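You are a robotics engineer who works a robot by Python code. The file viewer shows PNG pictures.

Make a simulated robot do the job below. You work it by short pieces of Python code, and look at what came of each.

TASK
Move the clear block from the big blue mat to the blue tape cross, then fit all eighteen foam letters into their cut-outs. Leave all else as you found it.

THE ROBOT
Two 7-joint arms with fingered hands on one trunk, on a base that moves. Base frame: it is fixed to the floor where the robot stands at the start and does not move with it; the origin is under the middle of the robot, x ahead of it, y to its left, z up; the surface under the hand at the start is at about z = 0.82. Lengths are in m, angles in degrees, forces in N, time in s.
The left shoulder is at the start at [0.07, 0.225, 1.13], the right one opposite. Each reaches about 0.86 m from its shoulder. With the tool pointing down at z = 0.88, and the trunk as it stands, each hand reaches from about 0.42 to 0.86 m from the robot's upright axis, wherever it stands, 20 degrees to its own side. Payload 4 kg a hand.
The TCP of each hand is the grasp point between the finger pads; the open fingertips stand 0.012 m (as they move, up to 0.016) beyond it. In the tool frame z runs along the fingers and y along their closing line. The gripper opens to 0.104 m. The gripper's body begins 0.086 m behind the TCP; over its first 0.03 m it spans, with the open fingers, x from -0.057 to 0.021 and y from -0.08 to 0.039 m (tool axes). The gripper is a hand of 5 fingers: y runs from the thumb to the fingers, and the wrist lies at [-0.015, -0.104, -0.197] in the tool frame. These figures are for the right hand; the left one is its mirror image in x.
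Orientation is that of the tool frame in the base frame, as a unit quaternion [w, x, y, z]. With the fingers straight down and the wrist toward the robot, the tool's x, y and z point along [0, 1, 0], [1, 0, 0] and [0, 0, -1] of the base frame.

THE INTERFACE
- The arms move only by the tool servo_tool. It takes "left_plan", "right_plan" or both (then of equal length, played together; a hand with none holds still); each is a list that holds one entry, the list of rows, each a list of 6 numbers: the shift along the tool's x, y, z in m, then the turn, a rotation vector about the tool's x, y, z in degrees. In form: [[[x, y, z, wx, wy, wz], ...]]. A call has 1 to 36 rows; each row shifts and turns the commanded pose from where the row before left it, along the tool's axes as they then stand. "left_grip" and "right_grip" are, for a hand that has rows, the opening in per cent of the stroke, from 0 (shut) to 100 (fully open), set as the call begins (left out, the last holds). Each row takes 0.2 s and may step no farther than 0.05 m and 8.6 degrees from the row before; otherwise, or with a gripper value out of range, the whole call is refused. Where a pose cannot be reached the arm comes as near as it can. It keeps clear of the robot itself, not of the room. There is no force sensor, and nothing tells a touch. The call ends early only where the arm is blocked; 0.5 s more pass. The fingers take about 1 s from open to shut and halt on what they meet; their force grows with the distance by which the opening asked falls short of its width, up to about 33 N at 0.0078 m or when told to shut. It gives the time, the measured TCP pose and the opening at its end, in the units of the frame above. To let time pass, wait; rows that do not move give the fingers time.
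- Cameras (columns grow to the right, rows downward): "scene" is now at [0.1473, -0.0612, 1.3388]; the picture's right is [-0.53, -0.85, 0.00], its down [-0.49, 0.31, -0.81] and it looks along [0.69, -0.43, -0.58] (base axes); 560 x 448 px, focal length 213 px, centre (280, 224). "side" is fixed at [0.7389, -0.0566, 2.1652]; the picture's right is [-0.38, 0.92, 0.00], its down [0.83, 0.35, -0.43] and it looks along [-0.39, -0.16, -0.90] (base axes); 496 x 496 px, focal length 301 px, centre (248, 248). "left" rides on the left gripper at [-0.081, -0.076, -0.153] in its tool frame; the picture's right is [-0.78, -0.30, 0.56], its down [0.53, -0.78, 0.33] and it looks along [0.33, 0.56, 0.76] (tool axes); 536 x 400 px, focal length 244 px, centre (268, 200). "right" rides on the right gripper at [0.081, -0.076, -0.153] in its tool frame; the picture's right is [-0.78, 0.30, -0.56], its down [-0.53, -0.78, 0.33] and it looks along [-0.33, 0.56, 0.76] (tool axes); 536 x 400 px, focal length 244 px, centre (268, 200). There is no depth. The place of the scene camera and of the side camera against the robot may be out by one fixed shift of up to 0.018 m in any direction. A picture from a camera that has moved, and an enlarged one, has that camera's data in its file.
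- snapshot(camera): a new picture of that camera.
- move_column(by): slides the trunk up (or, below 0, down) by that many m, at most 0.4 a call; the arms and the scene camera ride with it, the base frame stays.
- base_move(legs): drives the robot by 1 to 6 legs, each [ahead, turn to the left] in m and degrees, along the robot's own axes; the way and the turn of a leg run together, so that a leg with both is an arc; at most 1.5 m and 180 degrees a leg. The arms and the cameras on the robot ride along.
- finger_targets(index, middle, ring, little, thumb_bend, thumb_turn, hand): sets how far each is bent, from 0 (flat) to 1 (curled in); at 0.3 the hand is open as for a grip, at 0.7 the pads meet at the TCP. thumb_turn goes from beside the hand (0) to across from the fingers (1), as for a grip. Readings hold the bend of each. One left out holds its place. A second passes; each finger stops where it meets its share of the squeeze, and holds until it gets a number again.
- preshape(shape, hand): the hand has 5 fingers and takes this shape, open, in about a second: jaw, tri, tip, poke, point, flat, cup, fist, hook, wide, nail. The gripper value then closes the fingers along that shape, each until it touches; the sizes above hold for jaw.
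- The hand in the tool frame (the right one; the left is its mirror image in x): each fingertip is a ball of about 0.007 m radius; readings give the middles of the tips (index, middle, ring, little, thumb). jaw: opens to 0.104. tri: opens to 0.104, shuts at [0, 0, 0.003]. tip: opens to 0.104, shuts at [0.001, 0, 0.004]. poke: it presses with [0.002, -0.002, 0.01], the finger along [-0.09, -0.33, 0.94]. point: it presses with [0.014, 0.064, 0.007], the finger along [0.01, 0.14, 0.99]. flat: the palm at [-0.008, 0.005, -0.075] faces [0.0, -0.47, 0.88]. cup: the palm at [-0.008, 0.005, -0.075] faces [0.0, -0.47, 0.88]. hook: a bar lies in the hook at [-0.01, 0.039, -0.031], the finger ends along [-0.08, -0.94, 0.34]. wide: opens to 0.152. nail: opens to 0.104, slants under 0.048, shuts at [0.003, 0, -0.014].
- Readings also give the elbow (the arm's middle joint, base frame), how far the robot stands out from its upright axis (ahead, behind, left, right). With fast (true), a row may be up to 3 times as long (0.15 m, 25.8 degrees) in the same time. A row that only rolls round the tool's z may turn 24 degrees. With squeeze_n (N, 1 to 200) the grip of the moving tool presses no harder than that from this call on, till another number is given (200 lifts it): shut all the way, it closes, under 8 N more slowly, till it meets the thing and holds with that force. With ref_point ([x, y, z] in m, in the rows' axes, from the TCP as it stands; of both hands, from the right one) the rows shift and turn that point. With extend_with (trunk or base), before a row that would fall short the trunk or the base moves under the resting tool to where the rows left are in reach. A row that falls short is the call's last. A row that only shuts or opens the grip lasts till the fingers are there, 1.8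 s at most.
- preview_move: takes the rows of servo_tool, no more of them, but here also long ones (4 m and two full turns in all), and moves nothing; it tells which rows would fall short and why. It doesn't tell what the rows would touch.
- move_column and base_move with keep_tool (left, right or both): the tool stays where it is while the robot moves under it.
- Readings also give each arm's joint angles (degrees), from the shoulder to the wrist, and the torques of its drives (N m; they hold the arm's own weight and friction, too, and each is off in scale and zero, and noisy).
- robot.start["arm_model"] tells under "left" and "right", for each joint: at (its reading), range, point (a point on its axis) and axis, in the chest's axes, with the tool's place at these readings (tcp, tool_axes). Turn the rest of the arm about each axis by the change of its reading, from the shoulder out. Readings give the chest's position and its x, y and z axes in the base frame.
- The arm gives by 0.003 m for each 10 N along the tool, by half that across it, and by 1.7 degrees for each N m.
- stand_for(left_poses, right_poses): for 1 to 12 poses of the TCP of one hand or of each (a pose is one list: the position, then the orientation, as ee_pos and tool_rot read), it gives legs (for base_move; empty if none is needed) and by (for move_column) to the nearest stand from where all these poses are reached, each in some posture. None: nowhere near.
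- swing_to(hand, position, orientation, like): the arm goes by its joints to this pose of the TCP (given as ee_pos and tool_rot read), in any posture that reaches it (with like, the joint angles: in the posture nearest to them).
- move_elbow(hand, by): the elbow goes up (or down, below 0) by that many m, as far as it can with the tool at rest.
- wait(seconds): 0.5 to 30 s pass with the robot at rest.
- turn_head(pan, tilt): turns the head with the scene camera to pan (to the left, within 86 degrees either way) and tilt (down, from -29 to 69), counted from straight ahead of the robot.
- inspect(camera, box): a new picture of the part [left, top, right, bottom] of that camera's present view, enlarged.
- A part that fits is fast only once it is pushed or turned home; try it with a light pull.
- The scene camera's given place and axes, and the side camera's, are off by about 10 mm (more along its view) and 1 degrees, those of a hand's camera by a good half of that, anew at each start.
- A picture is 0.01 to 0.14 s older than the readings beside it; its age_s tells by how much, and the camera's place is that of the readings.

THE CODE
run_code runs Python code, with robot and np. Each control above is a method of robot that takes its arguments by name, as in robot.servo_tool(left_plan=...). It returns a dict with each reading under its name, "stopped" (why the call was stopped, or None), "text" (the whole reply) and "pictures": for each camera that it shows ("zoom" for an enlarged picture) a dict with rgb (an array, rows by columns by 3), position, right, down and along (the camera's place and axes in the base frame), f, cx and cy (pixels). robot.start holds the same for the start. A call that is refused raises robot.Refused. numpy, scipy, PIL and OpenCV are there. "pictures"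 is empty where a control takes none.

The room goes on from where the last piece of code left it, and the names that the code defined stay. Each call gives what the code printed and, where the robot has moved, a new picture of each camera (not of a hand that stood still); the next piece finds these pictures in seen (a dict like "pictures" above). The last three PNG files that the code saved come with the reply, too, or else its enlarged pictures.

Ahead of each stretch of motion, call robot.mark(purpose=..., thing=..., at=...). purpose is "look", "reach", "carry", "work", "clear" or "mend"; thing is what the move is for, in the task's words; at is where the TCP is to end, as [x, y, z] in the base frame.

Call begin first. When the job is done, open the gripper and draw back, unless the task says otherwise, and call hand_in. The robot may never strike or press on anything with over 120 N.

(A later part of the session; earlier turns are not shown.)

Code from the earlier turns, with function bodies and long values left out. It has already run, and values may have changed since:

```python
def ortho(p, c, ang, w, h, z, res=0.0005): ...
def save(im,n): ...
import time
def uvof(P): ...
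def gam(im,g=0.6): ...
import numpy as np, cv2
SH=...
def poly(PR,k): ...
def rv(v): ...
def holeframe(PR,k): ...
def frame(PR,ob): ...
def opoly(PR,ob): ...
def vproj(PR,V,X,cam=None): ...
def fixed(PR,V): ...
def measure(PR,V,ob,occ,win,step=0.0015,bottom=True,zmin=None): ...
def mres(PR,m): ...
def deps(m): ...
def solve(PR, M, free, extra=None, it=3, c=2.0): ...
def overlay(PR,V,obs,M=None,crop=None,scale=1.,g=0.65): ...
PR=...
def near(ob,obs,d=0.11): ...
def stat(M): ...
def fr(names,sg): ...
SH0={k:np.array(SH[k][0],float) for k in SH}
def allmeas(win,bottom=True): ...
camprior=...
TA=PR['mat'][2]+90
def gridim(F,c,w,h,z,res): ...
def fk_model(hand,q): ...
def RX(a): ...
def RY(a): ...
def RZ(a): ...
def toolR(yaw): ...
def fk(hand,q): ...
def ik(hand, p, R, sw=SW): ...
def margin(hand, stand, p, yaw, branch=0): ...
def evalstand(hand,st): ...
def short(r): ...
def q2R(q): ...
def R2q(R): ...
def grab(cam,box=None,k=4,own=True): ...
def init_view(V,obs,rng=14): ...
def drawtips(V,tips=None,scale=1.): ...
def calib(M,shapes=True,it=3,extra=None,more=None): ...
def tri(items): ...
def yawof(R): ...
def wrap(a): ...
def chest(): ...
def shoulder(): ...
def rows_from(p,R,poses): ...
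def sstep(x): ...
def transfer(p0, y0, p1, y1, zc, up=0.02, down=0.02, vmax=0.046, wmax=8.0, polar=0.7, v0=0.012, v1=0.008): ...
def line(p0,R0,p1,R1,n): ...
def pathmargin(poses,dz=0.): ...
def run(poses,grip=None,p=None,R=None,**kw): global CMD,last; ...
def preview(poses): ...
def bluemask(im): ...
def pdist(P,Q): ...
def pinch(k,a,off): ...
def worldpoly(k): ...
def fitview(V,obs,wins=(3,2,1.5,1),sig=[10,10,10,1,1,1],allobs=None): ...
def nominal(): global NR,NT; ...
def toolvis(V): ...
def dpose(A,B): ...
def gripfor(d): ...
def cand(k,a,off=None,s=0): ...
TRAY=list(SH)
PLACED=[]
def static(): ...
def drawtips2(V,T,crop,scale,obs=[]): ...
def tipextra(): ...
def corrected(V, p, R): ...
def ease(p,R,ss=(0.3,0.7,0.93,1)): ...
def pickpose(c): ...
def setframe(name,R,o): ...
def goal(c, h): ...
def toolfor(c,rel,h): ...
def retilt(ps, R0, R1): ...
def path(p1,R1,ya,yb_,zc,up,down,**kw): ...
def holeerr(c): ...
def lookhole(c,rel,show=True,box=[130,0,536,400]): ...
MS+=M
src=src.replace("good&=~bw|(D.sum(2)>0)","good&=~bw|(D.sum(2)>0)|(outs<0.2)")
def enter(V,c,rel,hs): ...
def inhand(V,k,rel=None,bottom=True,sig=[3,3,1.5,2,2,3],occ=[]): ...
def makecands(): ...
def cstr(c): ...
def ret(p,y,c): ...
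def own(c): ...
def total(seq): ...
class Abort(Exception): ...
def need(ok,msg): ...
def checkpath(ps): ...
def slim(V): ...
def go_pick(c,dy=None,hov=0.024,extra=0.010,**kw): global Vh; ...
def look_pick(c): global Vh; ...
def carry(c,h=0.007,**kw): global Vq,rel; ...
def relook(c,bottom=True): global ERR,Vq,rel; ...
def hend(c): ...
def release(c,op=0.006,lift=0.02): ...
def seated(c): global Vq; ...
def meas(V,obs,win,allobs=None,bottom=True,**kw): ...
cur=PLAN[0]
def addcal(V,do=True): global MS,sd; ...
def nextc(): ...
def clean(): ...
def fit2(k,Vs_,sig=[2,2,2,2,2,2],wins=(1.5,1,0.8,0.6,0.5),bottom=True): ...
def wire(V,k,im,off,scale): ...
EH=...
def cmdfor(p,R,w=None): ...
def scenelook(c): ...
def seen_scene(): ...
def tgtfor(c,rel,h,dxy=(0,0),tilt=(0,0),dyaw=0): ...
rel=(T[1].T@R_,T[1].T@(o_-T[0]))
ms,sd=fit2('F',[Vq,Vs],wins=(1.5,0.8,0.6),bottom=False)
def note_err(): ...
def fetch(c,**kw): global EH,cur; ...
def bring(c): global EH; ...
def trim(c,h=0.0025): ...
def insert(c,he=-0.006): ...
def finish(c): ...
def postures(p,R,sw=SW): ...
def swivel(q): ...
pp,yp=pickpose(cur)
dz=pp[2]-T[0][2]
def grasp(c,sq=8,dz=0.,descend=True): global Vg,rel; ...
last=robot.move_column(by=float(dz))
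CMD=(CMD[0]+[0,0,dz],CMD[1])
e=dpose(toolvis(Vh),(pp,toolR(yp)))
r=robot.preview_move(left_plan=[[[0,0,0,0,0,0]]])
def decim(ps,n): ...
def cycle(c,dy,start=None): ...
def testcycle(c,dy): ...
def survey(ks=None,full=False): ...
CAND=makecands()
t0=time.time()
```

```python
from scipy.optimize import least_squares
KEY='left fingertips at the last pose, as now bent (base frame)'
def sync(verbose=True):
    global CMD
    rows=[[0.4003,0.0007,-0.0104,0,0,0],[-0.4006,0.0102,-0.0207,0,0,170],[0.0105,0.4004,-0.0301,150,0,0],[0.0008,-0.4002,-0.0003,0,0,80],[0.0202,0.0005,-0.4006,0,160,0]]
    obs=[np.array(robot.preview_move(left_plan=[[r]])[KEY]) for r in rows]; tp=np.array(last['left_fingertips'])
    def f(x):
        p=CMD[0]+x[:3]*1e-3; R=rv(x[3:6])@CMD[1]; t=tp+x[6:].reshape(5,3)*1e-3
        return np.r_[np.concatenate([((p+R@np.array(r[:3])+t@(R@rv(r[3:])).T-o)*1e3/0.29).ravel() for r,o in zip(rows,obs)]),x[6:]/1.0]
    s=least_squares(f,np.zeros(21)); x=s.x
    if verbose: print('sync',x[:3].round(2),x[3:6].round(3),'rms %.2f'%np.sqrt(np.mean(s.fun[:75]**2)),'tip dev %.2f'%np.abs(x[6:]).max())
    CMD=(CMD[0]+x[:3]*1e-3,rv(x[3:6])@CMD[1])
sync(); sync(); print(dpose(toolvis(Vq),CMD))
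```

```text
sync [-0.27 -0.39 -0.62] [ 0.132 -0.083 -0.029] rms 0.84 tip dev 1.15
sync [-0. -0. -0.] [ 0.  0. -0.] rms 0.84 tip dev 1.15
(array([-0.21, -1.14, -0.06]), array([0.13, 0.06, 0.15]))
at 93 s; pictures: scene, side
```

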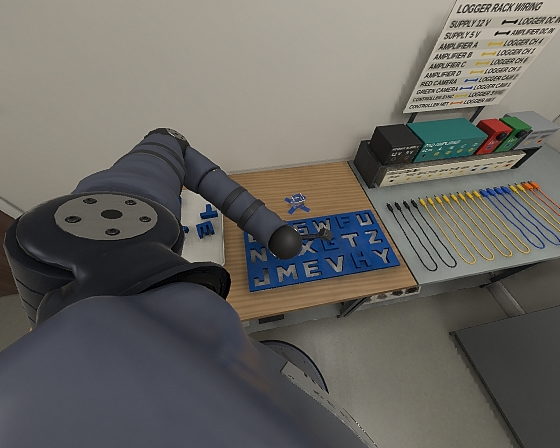

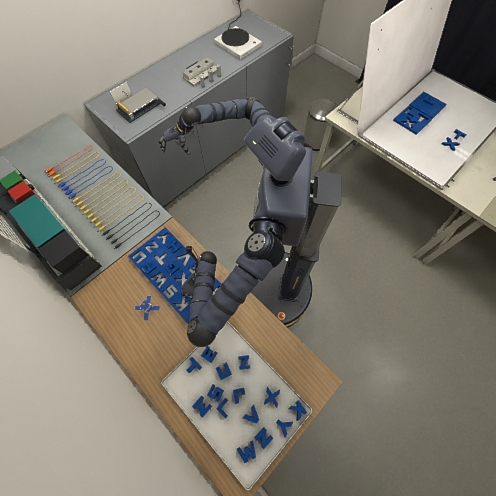

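```python
src5=r'''
def opening(c,where):
    k=c['k']; th_,ix,d=pinch(k,c['a'],c['off'])
    if where=='tray': R,o=frame(PR,('L',k)); others=[worldpoly(j) for j in TRAY]
    else:
        R,o=goal(c,0); others=[poly(PR,k)@R[:2,:2].T+o[:2]]
        for j in PLACED: Rj,oj=frame(PR,('F',j,'f'+j)); others.append(poly(PR,j)@Rj[:2,:2].T+oj[:2])
    best=None
    for e in np.arange(0.003,0.0141,0.0005):
        B=np.array([th_-d*e,ix+d*e])@R[:2,:2].T+o[:2]; cl=min((pdist(P,B)-[0.0078,0.007]).min() for P in others)
        if where=='tray':
            U=uvof(B); cl=min(cl,min(U[:,0].min()+0.465,0.035-U[:,0].max(),U[:,1].min()-0.575,0.932-U[:,1].max())-0.004)
        s=min(cl,0.0045 if where=='tray' else 0.003)-e*0.01
        if best is None or s>best[0]: best=(s,2*e,cl)
    print('  opening',where,'+%.0f mm, room %.1f'%(best[1]*1e3,best[2]*1e3)); return best[1]
def go_pick(c,dy,hov=0.,extra=None,zc=0.905,**kw):
    global cur
    cur=c; print(cstr(c)); sync(False); extra=extra or opening(c,'tray')
    pp,yp=pickpose(c); y=yawof(CMD[1])
    ps=path(pp+[0,0,hov],toolR(yp),y,y+dy,zc,0.004,0.032-min(hov,0.02),vmax=0.048,wmax=8.4,v0=0.018,v1=0.004,**kw); checkpath(ps)
    robot.mark(purpose='reach',thing='foam letter '+c['k'],at=pp.tolist())
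    need(run(ps,grip=gripfor(c['span']+extra)),'stopped')
    look_pick(c); addcal(Vh)
def close(c):
    pp,yp=pickpose(c); T=toolvis(Vh); e=(T[0]-pp)@toolR(yp)*1e3; print('  at grasp, tool axes',e.round(2))
    need(np.abs(e).max()<6,'far off')
    if abs(e[0])>2 or abs(e[1])>3 or e[2]>2.0 or e[2]<-1.3:
        need(run([corrected(Vh,pp,toolR(yp))]),'stopped')
    grasp(c,descend=False)
def both(c,bottom=False):
    # refine the held letter with the head camera too, where it sees it
    global rel,ERR
    k=c['k']; f0=PR['f'+k].copy(); Vs,M=scenelook(c)
    if sum(len(m['e']) for m in M)>300:
        ms,sd=fit2(k,[Vq,Vs],wins=(1.2,0.8,0.6),bottom=bottom)
        if len(ms)==2 and len(ms[1]['e'])>60:
            T=toolvis(Vq); R_,o_=frame(PR,('F',k,'f'+k)); rel=(T[1].T@R_,T[1].T@(o_-T[0])); ERR=holeerr(c)
            print('  two views',[stat([m]) for m in ms],'xy',ERR['xy'],'z %.2f yaw %.2f tilt'%(ERR['z'],ERR['yaw']),ERR['tilt'],'gap %.2f'%ERR['gap']); return
    PR['f'+k]=f0
def zhigh(c):
    k=c['k']; R,o=frame(PR,('F',k,'f'+k)); P=poly(PR,k); return (np.column_stack([P,-PR['th'][0]*1e-3+0*P[:,0]])@R.T+o)[:,2].max()*1e3-PR['zmat'][0]
def enter(c,he=-0.0032):
    global relfree
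    relfree=rel; z=ERR['z']*1e-3; tl=ERR['tilt'] if np.abs(ERR['tilt']).max()<0.6 else (0,0)
    hs=[max(z-0.001,0.0012),0.0002,-0.0012,he]
    p0,R0=cmdfor(*tgtfor(c,rel,0,tilt=tl)); print('  last correction',*dpose((p0+[0,0,z],R0),CMD))
    robot.mark(purpose='carry',thing='foam letter '+c['k'],at=toolfor(c,rel,-0.007)[0].tolist())
    need(run([(p0+[0,0,h],R0) for h in hs]),'stopped'); relook(c,bottom=False); note_err()
    if not(zhigh(c)<-1.3 and ERR['gap']>-0.2): both(c)
    print('  highest corner %.2f'%zhigh(c)); need(zhigh(c)<-0.6 and ERR['gap']>-0.3,'not entered')
def lower(c):
    he=hend(c)+0.0008; dz=he-ERR['z']*1e-3; p,R=CMD
    need(run([(p+[0,0,dz*s],R) for s in (0.55,1)]),'stopped')
def finish(c):
    trim(c)
    if ERR['gap']<-1.3 or ERR['z']>4.5: trim(c,0.0017)
    enter(c); lower(c); release(c,op=opening(c,'mat')); clean()
def do(c,dy,**kw):
    t,_,_,_=testcycle(c,dy); need(t.startswith('every row'),t)
    go_pick(c,dy,**kw); close(c); bring(c); finish(c)
'''
open('job2.py','w').write(src5); exec(src5)
def cmdfor(p,R,w=None):
    n=len(EH); w=np.array(w if w is not None else [0.65**(n-1-i) for i in range(n)]); w=w/w.sum()
    e=sum(a*x[0] for a,x in zip(w,EH)); r=sum(a*x[1] for a,x in zip(w,EH))
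    return p-e*1e-3,rv(-r)@R
do(cand('W',180),70)
```

```text
W a180 off0 s0 y0 46 y1 -203 margin 27 (41 27) span 46 rim 53 n 35 {}
  opening tray +22 mm, room 4.7
path rows 19 margin 11 wall gap 0.09 | every row is in reach
t=96.8 rows=19 stopped=None err mm [ 0.5  1.  -1. ] deg [-0.11  0.04 -0.1 ] w=54.1 q [57.4, 96.3, -136.1, 59.3, 85.9, -25.6, 110.1] chest z 1.2817
hover view n=386 med|r|=0.31px 0.083mm out=0.01 own [ 1.23  0.01 -0.12 -0.02  0.15  0.02] | letter n=202 med|r|=0.40px 0.098mm out=0.02 tool-cmd [ 0.43  0.61 -0.51] [-0.05  0.25 -0.13]
cal h 25.428 th 21.22 clr 0.827 dep 11.25 zmat 836.71 ztray 824.52 mat [ 406.2  -549.23 -113.14] left [ 0.53  0.23  4.1  -0.05  0.12  0.13]
  at grasp, tool axes [0.37 0.97 0.72]
t=98.3 rows=1 stopped=None err mm [ 0.6  1.  -1.1] deg [-0.11  0.04 -0.1 ] w=23.4 q [57.4, 96.2, -136.2, 59.2, 86.0, -25.5, 110.2] chest z 1.2817
tips [0.0002 0.0164 0.005 ] [-0.0007 -0.0269  0.0026] span 43.3 of 46.4
grasp: tool-wanted [1.26 0.33 0.41] [-0.13 -0.02  0.01] | letter n=284 med|r|=0.33px 0.079mm out=0.03 moved [-1.35 -2.23  1.1  -0.18 -0.73  0.15] tip depth 6.7 4.0
path rows 34 margin 33 wall gap 0.04 | every row is in reach
t=107.2 rows=34 stopped=None err mm [ 1.  -0.5 -0.3] deg [0.02 0.18 0.19] w=17.7 q [51.5, 29.9, -49.9, 55.1, -92.4, 98.1, 68.8] chest z 1.2783
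  view n=2158 med|r|=0.30px 0.089mm out=0.02 | letter n=253 med|r|=0.18px 0.044mm out=0.02 sd [0.09 0.04 0.13 0.12 0.19 0.08] slip [-0.69 -1.59 -0.36] [1.21 1.87 2.16]
  ERR xy [0.25 2.61] z 11.90 yaw -1.97 tilt [ 1.04 -1.94] gap -2.93 tool-cmd [ 0.5  -0.47 -0.47] [-0.01  0.2   0.19] tips [-0.001, 0.0103, 0.0049] [-0.0007, -0.0269, 0.0026]
t=108.2 rows=3 stopped=None err mm [0.7 1.2 0. ] deg [ 0.08  0.11 -0.13] w=17.7 q [52.0, 28.2, -50.4, 51.3, -92.5, 98.3, 69.3] chest z 1.2783
  view n=2126 med|r|=0.30px 0.089mm out=0.02 | letter n=267 med|r|=0.22px 0.053mm out=0.02 sd [0.07 0.04 0.11 0.11 0.18 0.08] slip [-0.07 -0.09 -0.14] [ 0.06 -0.02  0.02]
  ERR xy [-0.33  0.33] z 3.34 yaw -0.27 tilt [0.1  0.19] gap 0.34 tool-cmd [ 0.77 -0.35  0.23] [ 0.13  0.09 -0.06] tips [-0.001, 0.0103, 0.0049] [-0.0007, -0.0269, 0.0026]
  last correction [-0.33 -0.15  0.27] [ 0.05 -0.04  0.17]
t=109.2 rows=4 stopped=None err mm [-0.6 -0.1 -0.9] deg [ 0.09  0.06 -0.3 ] w=17.7 q [51.7, 27.8, -50.7, 50.2, -92.8, 97.7, 68.5] chest z 1.2783
  view n=2025 med|r|=0.32px 0.090mm out=0.03 | letter n=203 med|r|=0.23px 0.056mm out=0.00 sd [0.16 0.06 0.23 0.19 0.19 0.08] slip [-0.09 -0.25 -0.01] [-0.68  0.02 -0.01]
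  ERR xy [-0.29 -0.08] z -3.85 yaw -0.24 tilt [-0.52  0.13] gap 0.42 tool-cmd [ 0.67 -0.14 -0.71] [ 0.04  0.08 -0.23] tips [-0.001, 0.0103, 0.0049] [-0.0007, -0.0269, 0.0026]
  highest corner -3.57
t=109.7 rows=2 stopped=None err mm [ 0.  -0.3 -0.3] deg [ 0.09  0.06 -0.3 ] w=17.7 q [51.7, 27.7, -50.7, 49.9, -92.8, 97.6, 68.2] chest z 1.2783
  opening mat +17 mm, room 3.2
t=111.8 rows=5 stopped=None err mm [-0.4 -1.2 -0.7] deg [ 0.03  0.15 -0.21] w=49.2 q [52.3, 29.0, -50.3, 53.5, -91.9, 99.0, 71.1] chest z 1.2783
SEATED? W n=245 med|r|=0.21px 0.056mm out=0.04 xy [-0.14 -0.41] z -11.26 yaw 0.23 tilt [ 0.04 -0.26] sd [0.16 0.06 0.28 0.22 0.25 0.07]
at 112 s; pictures: scene, left, side, b.png, a.png, c.png
```

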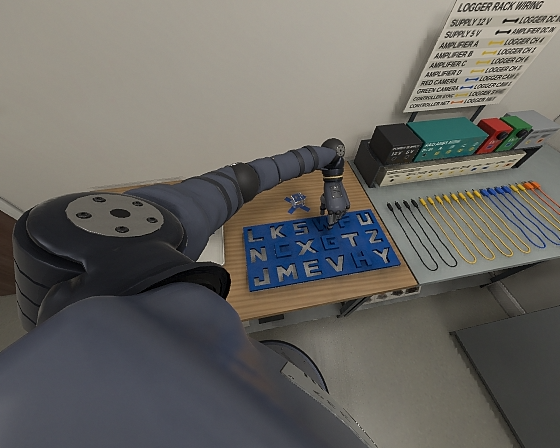

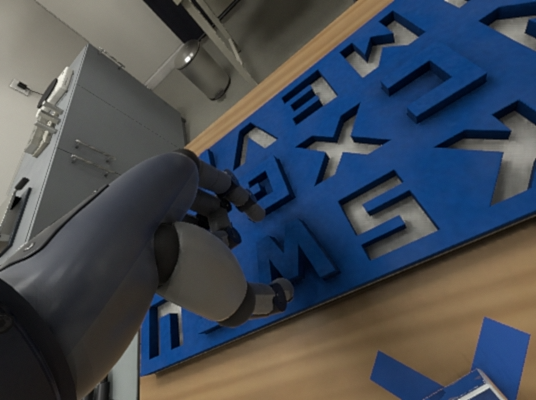

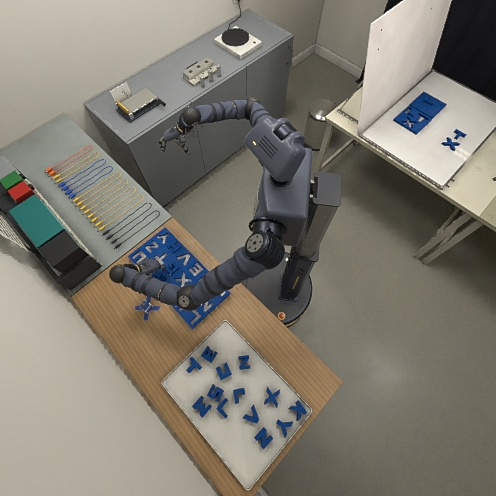

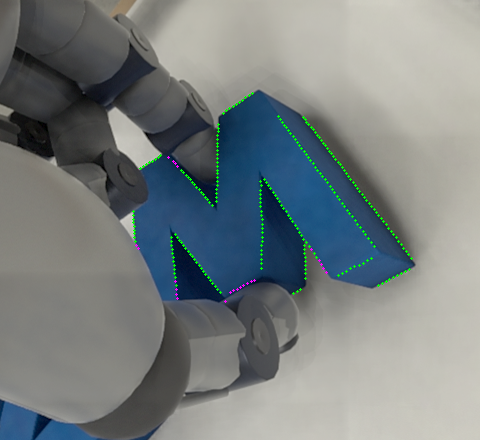

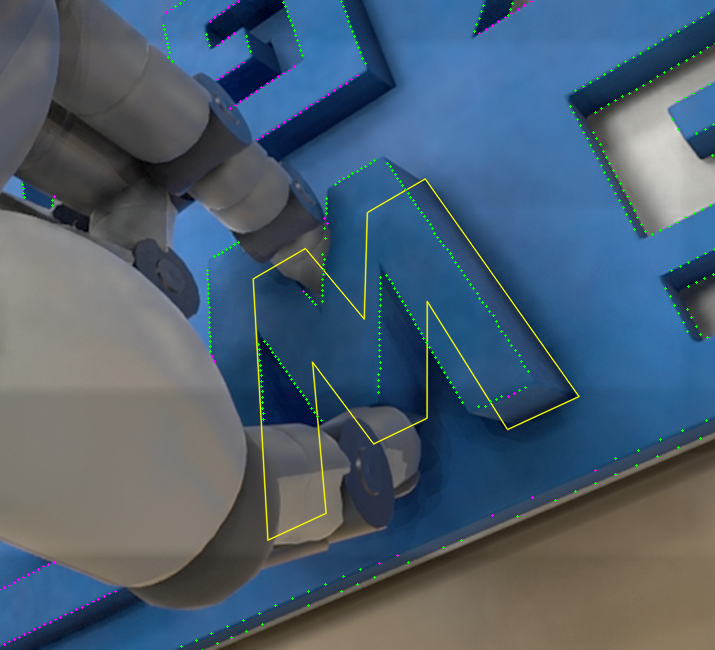

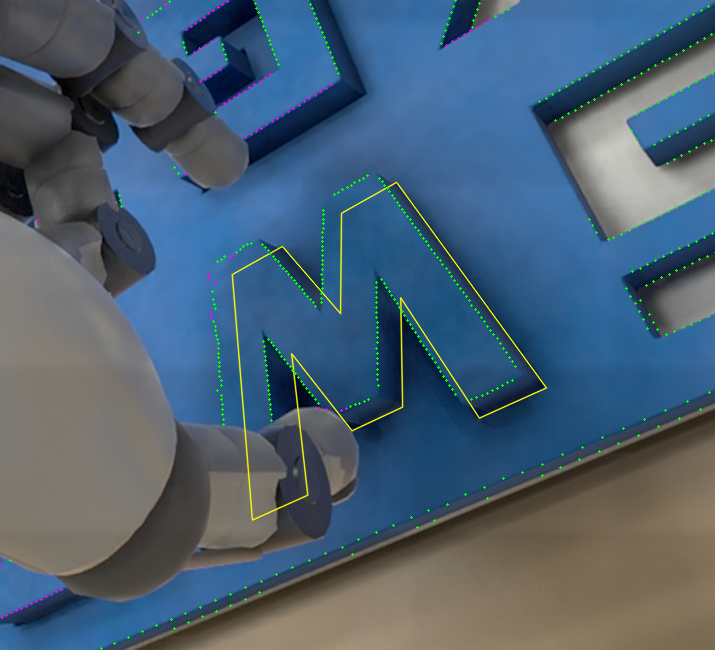

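```python
src=src.replace("    if kind=='H': return holeframe(PR,k)\n","    if kind=='H': return holeframe(PR,k)\n    if kind=='P':\n        R,t=holeframe(PR,k); q=PR['q'+k]; return R@Rz(q[2]),t+R@np.array([q[0],q[1],PR['th'][0]-PR['dep'][0]])*1e-3\n")
src=src.replace("if kind in 'LF': return poly","if kind in 'LFP': return poly").replace("    if ob[0]=='M': d+=","    if ob[0]=='P': d+=['q'+k,'ho'+k,'sh'+k,'h','th','dep','mat','zmat','pitch']\n    if ob[0]=='M': d+=").replace("ob[0] in 'LF' else","ob[0] in 'LFP' else")
open('vis.py','w').write(src); exec(src)
for k,v in {'G':(0.38,-0.34,-0.17),'H':(-0.43,-0.13,0.21),'F':(0.22,-0.14,0.39),'C':(0.6,0.5,-0.04),'W':(-0.14,-0.41,0.23)}.items(): PR['q'+k]=np.array(v,float)
def static(): return [('L',k) for k in TRAY]+[('H',k) for k in SH if k not in PLACED]+[('M','')]+[('P',k) for k in PLACED]
def near(ob,obs,d=0.11):
    o=frame(PR,ob)[1]; return [q for q in obs if q[0] in 'LFP' and np.linalg.norm(frame(PR,q)[1]-o)<d]
def meas(V,obs,win,allobs=None,bottom=True,**kw):
    out=[measure(PR,V,ob,near(ob,allobs or obs,0.11 if ob[0]!='M' else 0.4),win,bottom=bottom and ob[0]!='P',**kw) for ob in obs]
    return [m for m in out if m]
def addcal(V,do=True):
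    global MS,sd
    MS+=[m for m in V['M'] if m['ob'][0]!='F']
    if do:
        sd=calib(MS,extra=tipextra(),it=2,more={'q'+k:(PR['q'+k].copy(),0.3) for k in PLACED}); nominal()
        print('  cal h %.3f th %.2f clr %.3f dep %.2f zmat %.2f ztray %.2f'%tuple(PR[k][0] for k in ('h','th','clr','dep','zmat','ztray')),'mat',PR['mat'].round(2),'left',PR['left'].round(2))
def seated(c):
    global Vq
    k=c['k']; me=('F',k,'f'+k); setframe('f'+k,*goal(c,-0.0112)); Vq=V=grab('left',[130,0,536,400],3)
    st=[o for o in static() if o[1]!=k and o[0]!='L']
    M=fitview(V,st,wins=(2.5,2,1.5,1),sig=[1.5,1.5,1.5,.15,.15,.15],allobs=st+[me]); _,m,sd=inhand(V,k,None,bottom=False); e=holeerr(c)
    print('SEATED?',k,stat([m]),'xy',e['xy'],'z %.2f yaw %.2f tilt'%(e['z'],e['yaw']),e['tilt'],'sd',sd.round(2),'| view',stat(M))
    q=vproj(PR,V,frame(PR,me)[1]); save(overlay(PR,V,[('H',k)],[m]+M,crop=[q[0]-250,q[1]-250,q[0]+300,q[1]+250],scale=1.1),'c.png')
    need(abs(e['z']+11.2)<1.0 and np.abs(e['tilt']).max()<1.5 and len(m['e'])>80,'not seated')
    sg=-1 if c['s'] else 1; PR['q'+k]=np.array([sg*e['xy'][0],sg*e['xy'][1],e['yaw']+c['s']])
    for win in (1,0.8):
        m=measure(PR,V,('P',k),[('P',k)],win,step=0.001,bottom=False); solve(PR,[m],{'q'+k:(PR['q'+k].copy(),2.)})
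    if k not in PLACED: PLACED.append(k)
    V['M']=M+[m]; addcal(V,False)
exec(src5.replace("frame(PR,('F',j,'f'+j))","frame(PR,('P',j))"))
V=Vq; V['M']=fitview(V,[o for o in static() if o[0]!='L'],wins=(1.5,1,1),sig=[1.5,1.5,1.5,.15,.15,.15]); print(stat(V['M'])); addcal(V); addcal(dict(M=[])); print(stat(V['M']))
for k in TRAY:
    for kind in 'LH':
        ms=[m for m in MS if m['ob']==(kind,k)]; e=np.concatenate([m['e'] for m in ms]); r=np.concatenate([mres(PR,m)*m['sig']/m['ppm'] for m in ms])
        print(k,kind,' '.join('%5.2f'%np.median(r[e==i]) if (e==i).sum()>5 else '    .' for i in range(e.max()+1)),PR['ho'+k].round(2) if kind=='H' else '')
```

```text
n=2299 med|r|=0.26px 0.079mm out=0.01
  cal h 25.435 th 21.22 clr 0.829 dep 11.27 zmat 836.79 ztray 824.59 mat [ 406.14 -549.39 -113.14] left [ 0.51  0.08  4.04 -0.04  0.11  0.12]
  cal h 25.435 th 21.22 clr 0.830 dep 11.27 zmat 836.81 ztray 824.61 mat [ 406.14 -549.39 -113.14] left [ 0.5   0.07  4.03 -0.04  0.11  0.12]
n=2299 med|r|=0.22px 0.066mm out=0.01
M L -0.09 -0.01 -0.02  0.01  0.03 -0.02  0.01  0.02  0.01 -0.09  0.11  0.10 
M H  0.08 -0.31  0.04 -0.07  0.02 -0.02 -0.01  0.02 -0.08 -0.00 -0.36  0.04 [ 0.01 -0.12  0.  ]
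T L  0.04 -0.12  0.05 -0.57  0.03 -0.12  0.01 -0.08 
T H  0.04 -0.14  0.02  0.89  0.04 -0.07 -0.02 -0.02 [0.01 0.51 0.01]
L L -0.06  0.00 -0.04 -0.02 -0.12  0.02 
L H  0.04  0.01 -0.00  0.03  0.02 -0.00 [-0.02 -0.07 -0.03]
S L  0.02 -0.05  0.00  0.04 -0.01 -0.01  0.06 -0.20 -0.07  0.10 -0.05 -0.02 
S H  0.05  0.01 -0.09 -0.04 -0.01 -0.01  0.09  0.00  0.02 -0.02  0.03  0.01 [ 0.02 -0.01 -0.01]
N L -0.04  0.07  0.02 -0.06  0.01 -0.11  0.04  0.05  0.07 -0.02 
N H -0.40  0.01  0.10 -0.28  0.00 -0.13  0.04 -0.02 -0.08 -0.21 [ 0.11 -0.15 -0.1 ]
V L -0.03  0.01 -0.04 -0.00 -0.01  0.01  0.02 
V H  0.08 -0.11  0.02 -0.07 -0.00 -0.19  0.02 [ 0.07 -0.08 -0.01]
J L -0.05  0.00 -0.01  0.03 -0.02 -0.01  0.05 -0.02 
J H -0.39 -0.04 -0.07  0.10  0.02 -0.02 -0.02 -0.16 [ 0.11 -0.07 -0.25]
U L -0.02 -0.04  0.01 -0.04 -0.01 -0.03 -0.13  0.04 
U H -0.08 -0.01  0.00  0.06  0.02  0.00 -0.00  0.05 [-0.01 -0.06 -0.01]
E L -0.08  0.05  0.01 -0.03  0.08  0.04 -0.01 -0.03  0.00  0.04 -0.03  0.03 
E H -0.29  0.02 -0.07  0.01  0.04  0.03 -0.08  0.02  0.04  0.00  0.01  0.01 [0.04 0.01 0.07]
Y L  0.02 -0.02  0.04  0.02  0.06  0.02  0.03  0.12  0.03 
Y H  0.05 -0.02  0.01  0.04 -0.12  0.04  0.03 -0.00 -0.01 [0.08 0.01 0.03]
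X L -0.05  0.02  0.03 -0.00  0.04  0.01 -0.03  0.08  0.07 -0.04  0.02  0.04 
X H  0.07 -0.11 -0.01  0.02  0.01 -0.01 -0.04  0.04  0.05 -0.01 -0.17  0.03 [ 0.02 -0.03 -0.  ]
Z L -0.01  0.04  0.01 -0.03  0.03  0.03  0.02  0.06 -0.16  0.01 
Z H  0.04  0.02  0.03  0.01  0.07  0.04  0.07  0.06  0.02  0.03 [ 0.04  0.01 -0.02]
K L -0.03 -0.02 -0.02 -0.02  0.01  0.11  0.00 -0.02  0.07 -0.06  0.03 
K H  0.08 -0.02  0.01 -0.01 -0.04  0.02  0.03  0.01  0.03  0.02  0.03 [-0.05 -0.03 -0.01]
at 112 s; pictures: none, as the robot has not moved
```

```python
src=src.replace("return ccw(SH[k][1](PR['h'][0],*PR['sh'+k]))*1e-3","return ccw(SH[k][1](PR['h'][0]+PR['sh'+k][-1],*PR['sh'+k][:-1]))*1e-3")
open('vis.py','w').write(src); exec(src)
for k in SH: PR['sh'+k]=np.r_[PR['sh'+k],0.]; SH0[k]=np.r_[SH0[k],0.]
for i in range(2): addcal(dict(M=[]))
print({k:round(PR['sh'+k][-1]+PR['h'][0],2) for k in SH})
for k in 'MTNJEV':
    for kind in 'LH':
        ms=[m for m in MS if m['ob']==(kind,k)]; e=np.concatenate([m['e'] for m in ms]); r=np.concatenate([mres(PR,m)*m['sig']/m['ppm'] for m in ms]); lv=np.concatenate([m['lv'] for m in ms])
        for l in (0,1): print(k,kind,l,' '.join('%5.2f'%np.median(r[(e==i)&(lv==l)]) if ((e==i)&(lv==l)).sum()>5 else '    .' for i in range(e.max()+1)),PR['ho'+k].round(2) if kind=='H' else '')
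ims=[]
for k in 'MJNE':
    ms=[m for m in MS if m['ob']==('H',k) and m['V']['cam']=='left' and len(m['e'])>60]; ms.sort(key=lambda m:-m['ppm']*np.sqrt(len(m['e']))); V=ms[0]['V']
    R,o=holeframe(PR,k); im=np.ascontiguousarray(gam(ortho(fixed(PR,V),o,TA,0.072,0.066,o[2],0.00012)))
    P=opoly(PR,('H',k))[0]; p=np.stack([P[:,0]/0.00012+im.shape[1]/2-.5,im.shape[0]/2-P[:,1]/0.00012-.5],1)
    for q in p: cv2.circle(im,(int(round(q[0])),int(round(q[1]))),2,(255,0,0),-1)
    ims.append(im)
save(np.vstack([np.hstack(ims[:2]),np.hstack(ims[2:])]),'a.png')
```

```text
cal h 25.444 th 21.22 clr 0.831 dep 11.27 zmat 836.80 ztray 824.57 mat [ 406.18 -549.44 -113.13] left [ 0.5   0.08  4.06 -0.05  0.11  0.12]
  cal h 25.441 th 21.22 clr 0.831 dep 11.27 zmat 836.80 ztray 824.57 mat [ 406.18 -549.44 -113.13] left [ 0.5   0.08  4.06 -0.05  0.11  0.12]
{'W': np.float64(25.45), 'M': np.float64(25.33), 'H': np.float64(25.38), 'C': np.float64(25.37), 'T': np.float64(25.9), 'L': np.float64(25.52), 'S': np.float64(25.49), 'N': np.float64(25.26), 'V': np.float64(25.38), 'J': np.float64(25.37), 'U': np.float64(25.49), 'E': np.float64(25.37), 'G': np.float64(25.43), 'Y': np.float64(25.4), 'X': np.float64(25.38), 'F': np.float64(25.47), 'Z': np.float64(25.51), 'K': np.float64(25.44)}
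M L 0 -0.18  0.02 -0.13 -0.00 -0.02 -0.07  0.03 -0.09  0.06 -0.18  0.10  0.09 
M L 1     . -0.05  0.09  0.05  0.04  0.04  0.00  0.02 -0.01     .     .     . 
M H 0  0.15 -0.30  0.03  0.03 -0.01 -0.01  0.01  0.02  0.01 -0.03 -0.41  0.03 [ 0.01 -0.15  0.  ]
M H 1  0.06  0.11  0.03 -0.06  0.05 -0.03 -0.01  0.04 -0.08  0.06  0.03  0.02 [ 0.01 -0.15  0.  ]
T L 0  0.05 -0.12  0.06  0.04  0.04 -0.12  0.09  0.15 
T L 1  0.01     .  0.04     . -0.02     . -0.02 -0.12 
T H 0  0.05 -0.13 -0.02  0.02  0.03 -0.06 -0.02 -0.11 [-0.01  0.07  0.01]
T H 1  0.06     .  0.06     .  0.04     .  0.05 -0.00 [-0.01  0.07  0.01]
N L 0 -0.30  0.11  0.03 -0.28  0.02 -0.26  0.02  0.04 -0.08 -0.05 
N L 1 -0.07 -0.03  0.08 -0.09 -0.04     .     .     .     .     . 
N H 0 -0.27  0.02  0.09 -0.11  0.01 -0.02  0.02 -0.01  0.02 -0.19 [ 0.12 -0.24 -0.08]
N H 1  0.15  0.04  0.14  0.19 -0.05 -0.11 -0.06 -0.14     .     . [ 0.12 -0.24 -0.08]
J L 0 -0.05  0.00  0.00  0.02 -0.11 -0.01 -0.02  0.02 
J L 1 -0.06     . -0.12  0.04  0.02     . -0.25 -0.12 
J H 0 -0.43 -0.02 -0.02  0.10 -0.02 -0.00 -0.03 -0.18 [ 0.1  -0.12 -0.22]
J H 1  0.09 -0.11 -0.17     .  0.05 -0.14 -0.01  0.04 [ 0.1  -0.12 -0.22]
E L 0 -0.08 -0.10 -0.01 -0.08  0.11 -0.04 -0.01 -0.05  0.06 -0.07 -0.10  0.06 
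E L 1 -0.19  0.10     .  0.03 -0.02  0.09     .  0.02 -0.04  0.06     . -0.03 
E H 0 -0.31  0.06 -0.09 -0.01  0.01  0.05 -0.09 -0.02  0.02  0.05  0.08  0.03 [0.02 0.   0.07]
E H 1 -0.02 -0.03  0.18     .  0.08 -0.05     .     .  0.08 -0.06 -0.07 -0.01 [0.02 0.   0.07]
V L 0 -0.15  0.01 -0.12 -0.09 -0.01 -0.01 -0.04 
V L 1 -0.03 -0.04     .  0.02 -0.05  0.26  0.04 
V H 0  0.08 -0.12  0.06 -0.01 -0.01 -0.24  0.00 [ 0.04 -0.05 -0.01]
V H 1     .  0.01 -0.05 -0.02  0.00  0.05  0.03 [ 0.04 -0.05 -0.01]
at 112 s; pictures: a.png
```

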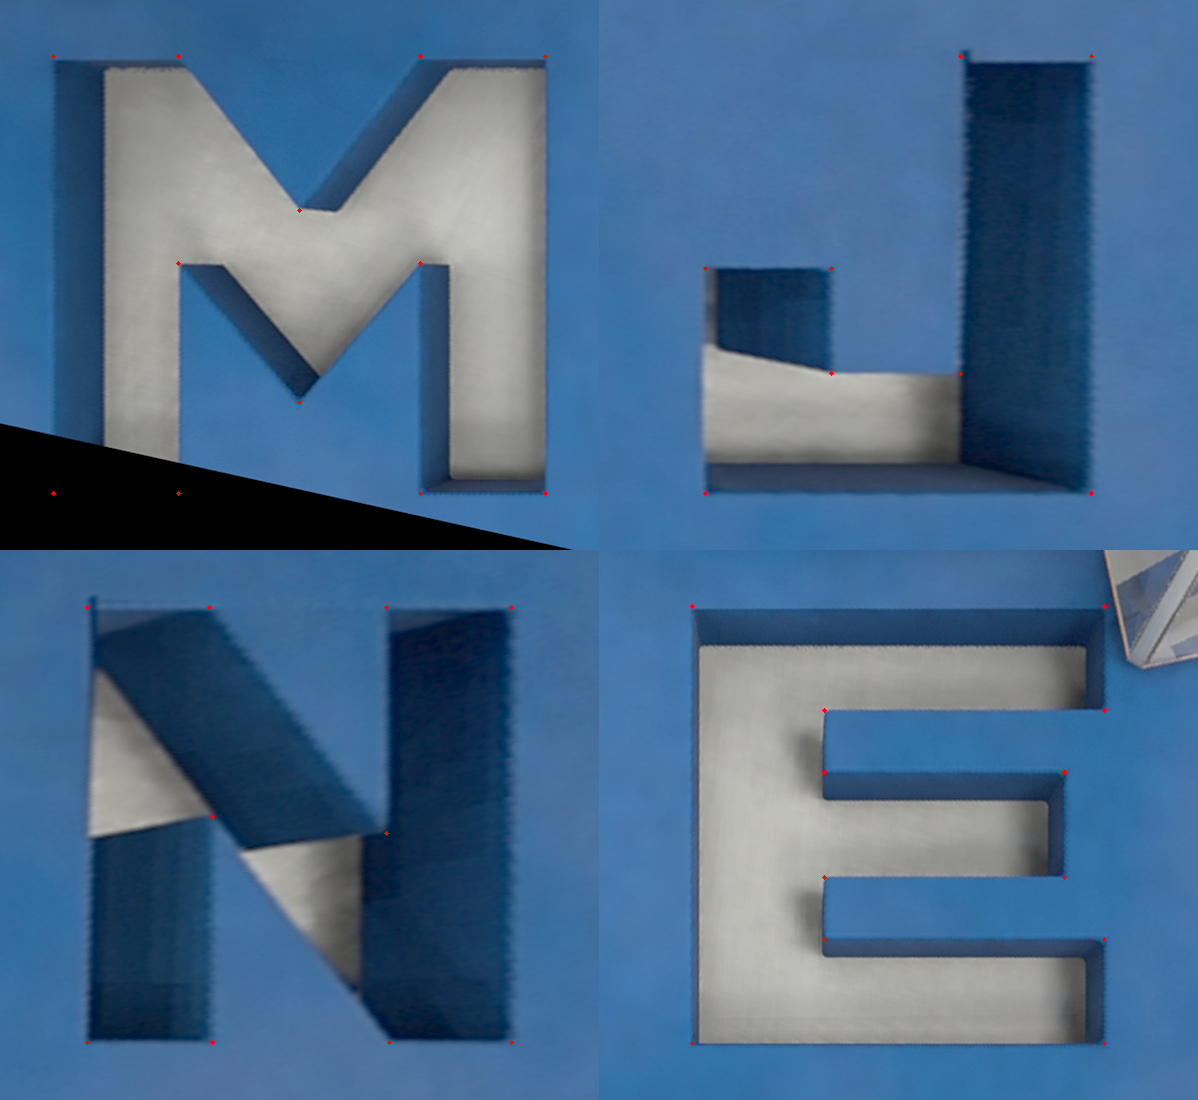

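```python
BAD={'M':[1,10],'J':[0],'N':[0,3],'E':[0],'V':[1,5],'X':[1,10]}
def prune(m):
    if m and m['ob'][0]=='H' and m['ob'][1] in BAD:
        ok=~(np.isin(m['e'],BAD[m['ob'][1]])&(m['lv']==0))
        if ok.sum()<3: return None
        for key in ('e','t','lv','q','n','sig'): m[key]=m[key][ok]
    return m
MS=[m for m in map(prune,MS) if m]
def meas(V,obs,win,allobs=None,bottom=True,**kw):
    out=[prune(measure(PR,V,ob,near(ob,allobs or obs,0.11 if ob[0]!='M' else 0.4),win,bottom=bottom and ob[0]!='P',**kw)) for ob in obs]
    return [m for m in out if m]
def calib(M,it=3,extra=None,more=None):
    F=fr(['p'+k for k in SH]+['mat','zmat','ztray'],10.); F.update(camprior)
    F.update(fr(['h','clr','pitch','th','dep','msize'],2.))
    F.update({'sh'+k:(SH0[k],np.r_[np.full(len(SH0[k])-1,1.5),1. if k=='T' else 0.01]) for k in SH}); F.update({'ho'+k:(np.zeros(3),[.02,.1 if k=='T' else .02,.02]) for k in SH})
    for m in M:
        if 'own' in m['V']: F[m['V']['own']]=(np.zeros(6),m['V'].get('osig',[.6,.6,.6,.08,.08,.08]))
    F.update(more or {})
    return solve(PR,M,F,extra,it=it)
for i in range(2): addcal(dict(M=[]))
print(stat(MS),PR['pitch'],{k:PR['ho'+k].round(2).tolist() for k in TRAY})
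sync(); CAND=makecands(); OKS=survey(); print(last['left_joint angles'],swivel(last['left_joint angles']))
```

```text
cal h 25.445 th 21.22 clr 0.836 dep 11.28 zmat 836.81 ztray 824.57 mat [ 406.14 -549.44 -113.13] left [ 0.5   0.08  4.04 -0.05  0.11  0.12]
  cal h 25.447 th 21.22 clr 0.837 dep 11.28 zmat 836.81 ztray 824.57 mat [ 406.14 -549.45 -113.13] left [ 0.5   0.08  4.04 -0.04  0.11  0.12]
n=47329 med|r|=0.14px 0.059mm out=0.00 [80.0012 76.033 ] {'M': [-0.02, -0.01, -0.01], 'T': [-0.02, 0.07, -0.0], 'L': [-0.01, -0.01, -0.0], 'S': [0.01, 0.02, 0.0], 'N': [0.04, -0.02, -0.01], 'V': [0.01, -0.0, -0.01], 'J': [0.03, -0.02, -0.02], 'U': [-0.01, -0.02, -0.0], 'E': [-0.0, 0.03, 0.02], 'Y': [0.01, -0.01, 0.0], 'X': [-0.0, 0.0, -0.01], 'Z': [0.02, 0.0, -0.01], 'K': [-0.03, 0.0, -0.01]}
sync [-0.04 -0.16 -0.42] [ 0.048  0.04  -0.03 ] rms 0.77 tip dev 0.86
OK  M a270 off1 s0 y0 -110 y1 -113 margin 8 (18 12) span 71 rim 55 n 16 {} dy 92 16 15 
OK  T a270 off0 s0 y0 69 y1 -113 margin 14 (14 52) span 30 rim 21 n 27 {} dy -89 14 26 
OK  L a180 off-18.5 s0 y0 -19 y1 -203 margin 29 (41 42) span 65 rim 82 n 27 {} dy 182 25 26 
OK  S a90 off0 s180 y0 175 y1 247 margin 14 (14 40) span 60 rim 95 n 15 {'M': 3.6} dy 16 15 14 
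OK  S a270 off0 s0 y0 -5 y1 -113 margin 28 (38 40) span 60 rim 95 n 18 {'M': 3.6} dy -164 23 17 
OK  S a270 off0 s0 y0 -5 y1 -113 margin 28 (38 40) span 60 rim 95 n 18 {'M': 3.6} dy 196 26 17 
OK  N a90 off0 s180 y0 66 y1 -113 margin 12 (39 19) span 63 rim 32 n 26 {} dy -93 21 25 
OK  N a0 off18 s180 y0 -24 y1 -203 margin 24 (41 38) span 65 rim 85 n 26 {} dy 177 24 25 
OK  N a0 off-18 s180 y0 -24 y1 -203 margin 26 (36 40) span 65 rim 49 n 26 {} dy 177 24 25 
OK  J a180 off15.3 s0 y0 -146 y1 -203 margin 14 (16 28) span 65 rim 147 n 15 {} dy 55 17 14 
OK  U a270 off-3 s0 y0 139 y1 247 margin 9 (9 40) span 63 rim 105 n 20 {} dy -20 14 19 
OK  E a0 off-3 s0 y0 -100 y1 -23 margin 6 (33 12) span 65 rim 17 n 14 {} dy 102 15 13 
OK  E a90 off0 s0 y0 -10 y1 -293 margin 14 (19 24) span 57 rim 45 n 39 {} dy 192 26 38 
OK  E a270 off0 s0 y0 170 y1 247 margin 15 (28 19) span 57 rim 45 n 14 {} dy 12 12 13 
OK  Y a0 off0 s0 y0 79 y1 -23 margin 14 (33 23) span 52 rim 21 n 28 {} dy -80 21 27 
OK  Y a270 off-14 s0 y0 -11 y1 -113 margin 34 (40 48) span 30 rim 53 n 28 {} dy -170 23 27 
OK  Y a270 off-14 s0 y0 -11 y1 -113 margin 34 (40 48) span 30 rim 53 n 28 {} dy 190 26 27 
OK  X a180 off0 s0 y0 -80 y1 -203 margin 18 (22 45) span 38 rim 55 n 20 {} dy 121 19 19 
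OK  X a180 off0 s180 y0 -80 y1 -23 margin 11 (22 22) span 38 rim 55 n 19 {} dy 121 19 18 
OK  X a270 off0 s0 y0 10 y1 -113 margin 17 (24 28) span 41 rim 47 n 20 {} dy 211 28 19 
OK  X a270 off0 s180 y0 10 y1 -293 margin 12 (24 12) span 41 rim 47 n 42 {} dy 211 28 40 
OK  Z a0 off0 s0 y0 29 y1 -23 margin 10 (14 29) span 65 rim 33 n 21 {} dy -130 19 20 
OK  Z a0 off0 s0 y0 29 y1 -23 margin 10 (14 29) span 65 rim 33 n 21 {} dy 230 31 20 
OK  Z a180 off0 s180 y0 -151 y1 -23 margin 13 (14 29) span 65 rim 33 n 21 {} dy 50 15 20 
OK  Z a270 off20 s0 y0 -61 y1 -113 margin 26 (26 50) span 58 rim 41 n 21 {} dy 140 20 20 
OK  Z a270 off20 s0 y0 -61 y1 -113 margin 26 (26 50) span 58 rim 41 n 21 {} dy -220 29 20 
OK  Z a270 off-20 s0 y0 -61 y1 -113 margin 20 (20 51) span 58 rim 17 n 20 {} dy 140 20 20 
OK  K a270 off0 s0 y0 -31 y1 -113 margin 27 (30 33) span 42 rim -6 n 19 {} dy 170 23 18 
[52.3, 29.0, -50.3, 53.5, -91.9, 99.0, 71.1] 58.82399944818826
at 112 s; pictures: scene, side
```

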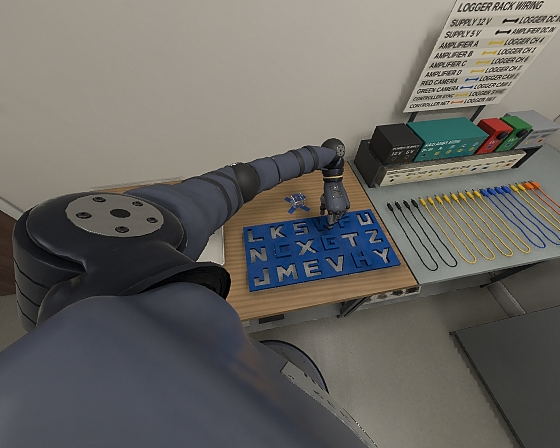

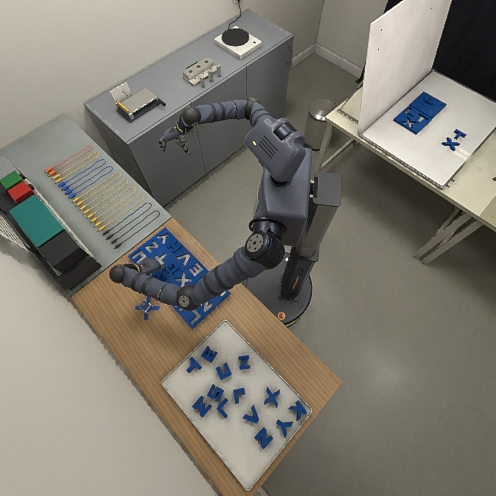

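```python
do(cand('U',270),-20)
```

```text
U a270 off-3 s0 y0 139 y1 247 margin 9 (9 40) span 63 rim 105 n 20 {}
  opening tray +11 mm, room 4.7
path rows 15 margin 8 wall gap 0.10 | every row is in reach
t=115.3 rows=15 stopped=None err mm [0.6 0.4 0.7] deg [-0.01 -0.26 -0.06] w=60.1 q [8.3, 92.6, -60.8, 81.2, -64.3, 75.0, 11.1] chest z 1.28
hover view n=1226 med|r|=0.36px 0.071mm out=0.00 own [-0.05  0.31  1.15  0.12  0.01 -0.07] | letter n=198 med|r|=0.38px 0.094mm out=0.02 tool-cmd [ 1.05 -0.05 -0.23] [ 0.08 -0.1  -0.09]
  cal h 25.443 th 21.25 clr 0.843 dep 11.28 zmat 836.78 ztray 824.51 mat [ 406.12 -549.46 -113.13] left [ 0.49  0.06  4.01 -0.04  0.11  0.12]
  at grasp, tool axes [-0.65 -0.78  0.15]
t=116.8 rows=1 stopped=None err mm [ 0.9 -0.1  0.7] deg [-0.01 -0.26 -0.06] w=44.2 q [8.3, 92.6, -60.8, 81.2, -64.4, 75.1, 11.1] chest z 1.2799
tips [0.0001 0.0282 0.0042] [ 0.0014 -0.0306  0.0022] span 58.8 of 63.4
grasp: tool-wanted [ 1.42 -0.42 -0.16] [ 0.04 -0.11 -0.09] | letter n=268 med|r|=0.24px 0.060mm out=0.00 moved [ 0.93 -0.82  0.39 -0.3  -0.35 -0.04] tip depth 5.4 3.9
path rows 19 margin 9 wall gap 0.07 | every row is in reach
t=121.1 rows=19 stopped=None err mm [-1.2 -1.5 -0.9] deg [ 0.07  0.15 -0.  ] w=43.0 q [51.6, 25.9, -57.6, 64.2, -119.7, 48.9, 170.2] chest z 1.28
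  view n=741 med|r|=0.21px 0.046mm out=0.00 | letter n=260 med|r|=0.17px 0.043mm out=0.00 sd [0.03 0.07 0.13 0.09 0.1  0.07] slip [-0.05 -0.09  0.78] [-0.43 -0.01 -0.12]
  ERR xy [ 1.72 -0.5 ] z 11.22 yaw 0.04 tilt [-0.27 -0.48] gap -0.89 tool-cmd [-0.96 -1.35  0.01] [ 0.06  0.26 -0.08] tips [0.0001, 0.0282, 0.0042] [-0.0004, -0.0309, 0.0031]
t=122.1 rows=3 stopped=None err mm [ 0.1 -0.7 -0.8] deg [-0.18 -0.13  0.04] w=43.0 q [51.0, 25.7, -58.0, 63.5, -120.4, 48.2, 169.9] chest z 1.28
  view n=772 med|r|=0.26px 0.055mm out=0.01 | letter n=273 med|r|=0.24px 0.059mm out=0.03 sd [0.04 0.09 0.16 0.09 0.1  0.07] slip [-0.14 -0.14 -0.46] [-0.16 -0.03 -0.02]
  ERR xy [-1.15  0.66] z 2.33 yaw 0.07 tilt [ 0.3  -0.24] gap -0.33 tool-cmd [ 0.11 -0.61 -0.64] [-0.14 -0.02 -0.04] tips [0.0001, 0.0282, 0.0042] [-0.0004, -0.0309, 0.0031]
  last correction [-0.64 -0.5  -0.26] [-0.08 -0.11 -0.05]
t=123.4 rows=4 stopped=None err mm [-0.6 -0.9 -0.1] deg [-0.1  -0.02  0.08] w=43.2 q [50.7, 25.2, -58.0, 62.7, -120.5, 47.6, 169.5] chest z 1.2799
  view n=746 med|r|=0.23px 0.046mm out=0.02 | letter n=184 med|r|=0.13px 0.031mm out=0.01 sd [0.08 0.23 0.37 0.24 0.24 0.11] slip [ 0.01 -0.28 -0.92] [1.23 0.14 0.17]
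  ERR xy [-1.13 -0.19] z -1.80 yaw -0.13 tilt [0.48 0.94] gap -0.35 tool-cmd [-0.39 -0.42  0.1 ] [-0.11  0.08 -0.02] tips [0.0001, 0.0282, 0.0042] [0.0015, -0.0312, 0.0028]
  two views ['n=185 med|r|=0.18px 0.045mm out=0.00', 'n=151 med|r|=0.13px 0.080mm out=0.01'] xy [-0.49  0.14] z -2.71 yaw -0.29 tilt [0.42 0.4 ] gap 0.22
  highest corner -2.35
t=124.0 rows=2 stopped=None err mm [ 0.6 -0.7  0.5] deg [-0.19  0.12  0.08] w=43.2 q [50.4, 25.0, -58.0, 62.0, -120.4, 46.9, 168.9] chest z 1.28
  opening mat +8 mm, room 3.1
t=126.1 rows=5 stopped=None err mm [-0.7 -1.  -0.3] deg [-0.1  -0.02 -0.05] w=58.7 q [51.4, 26.1, -57.6, 64.9, -120.8, 49.4, 170.8] chest z 1.2799
SEATED? U n=210 med|r|=0.16px 0.042mm out=0.00 xy [-0.18  0.08] z -11.64 yaw 0.12 tilt [-0.18 -0.15] sd [0.08 0.17 0.32 0.25 0.17 0.08] | view n=772 med|r|=0.28px 0.061mm out=0.00
at 126 s; pictures: scene, left, side, b.png, a.png, c.png
```

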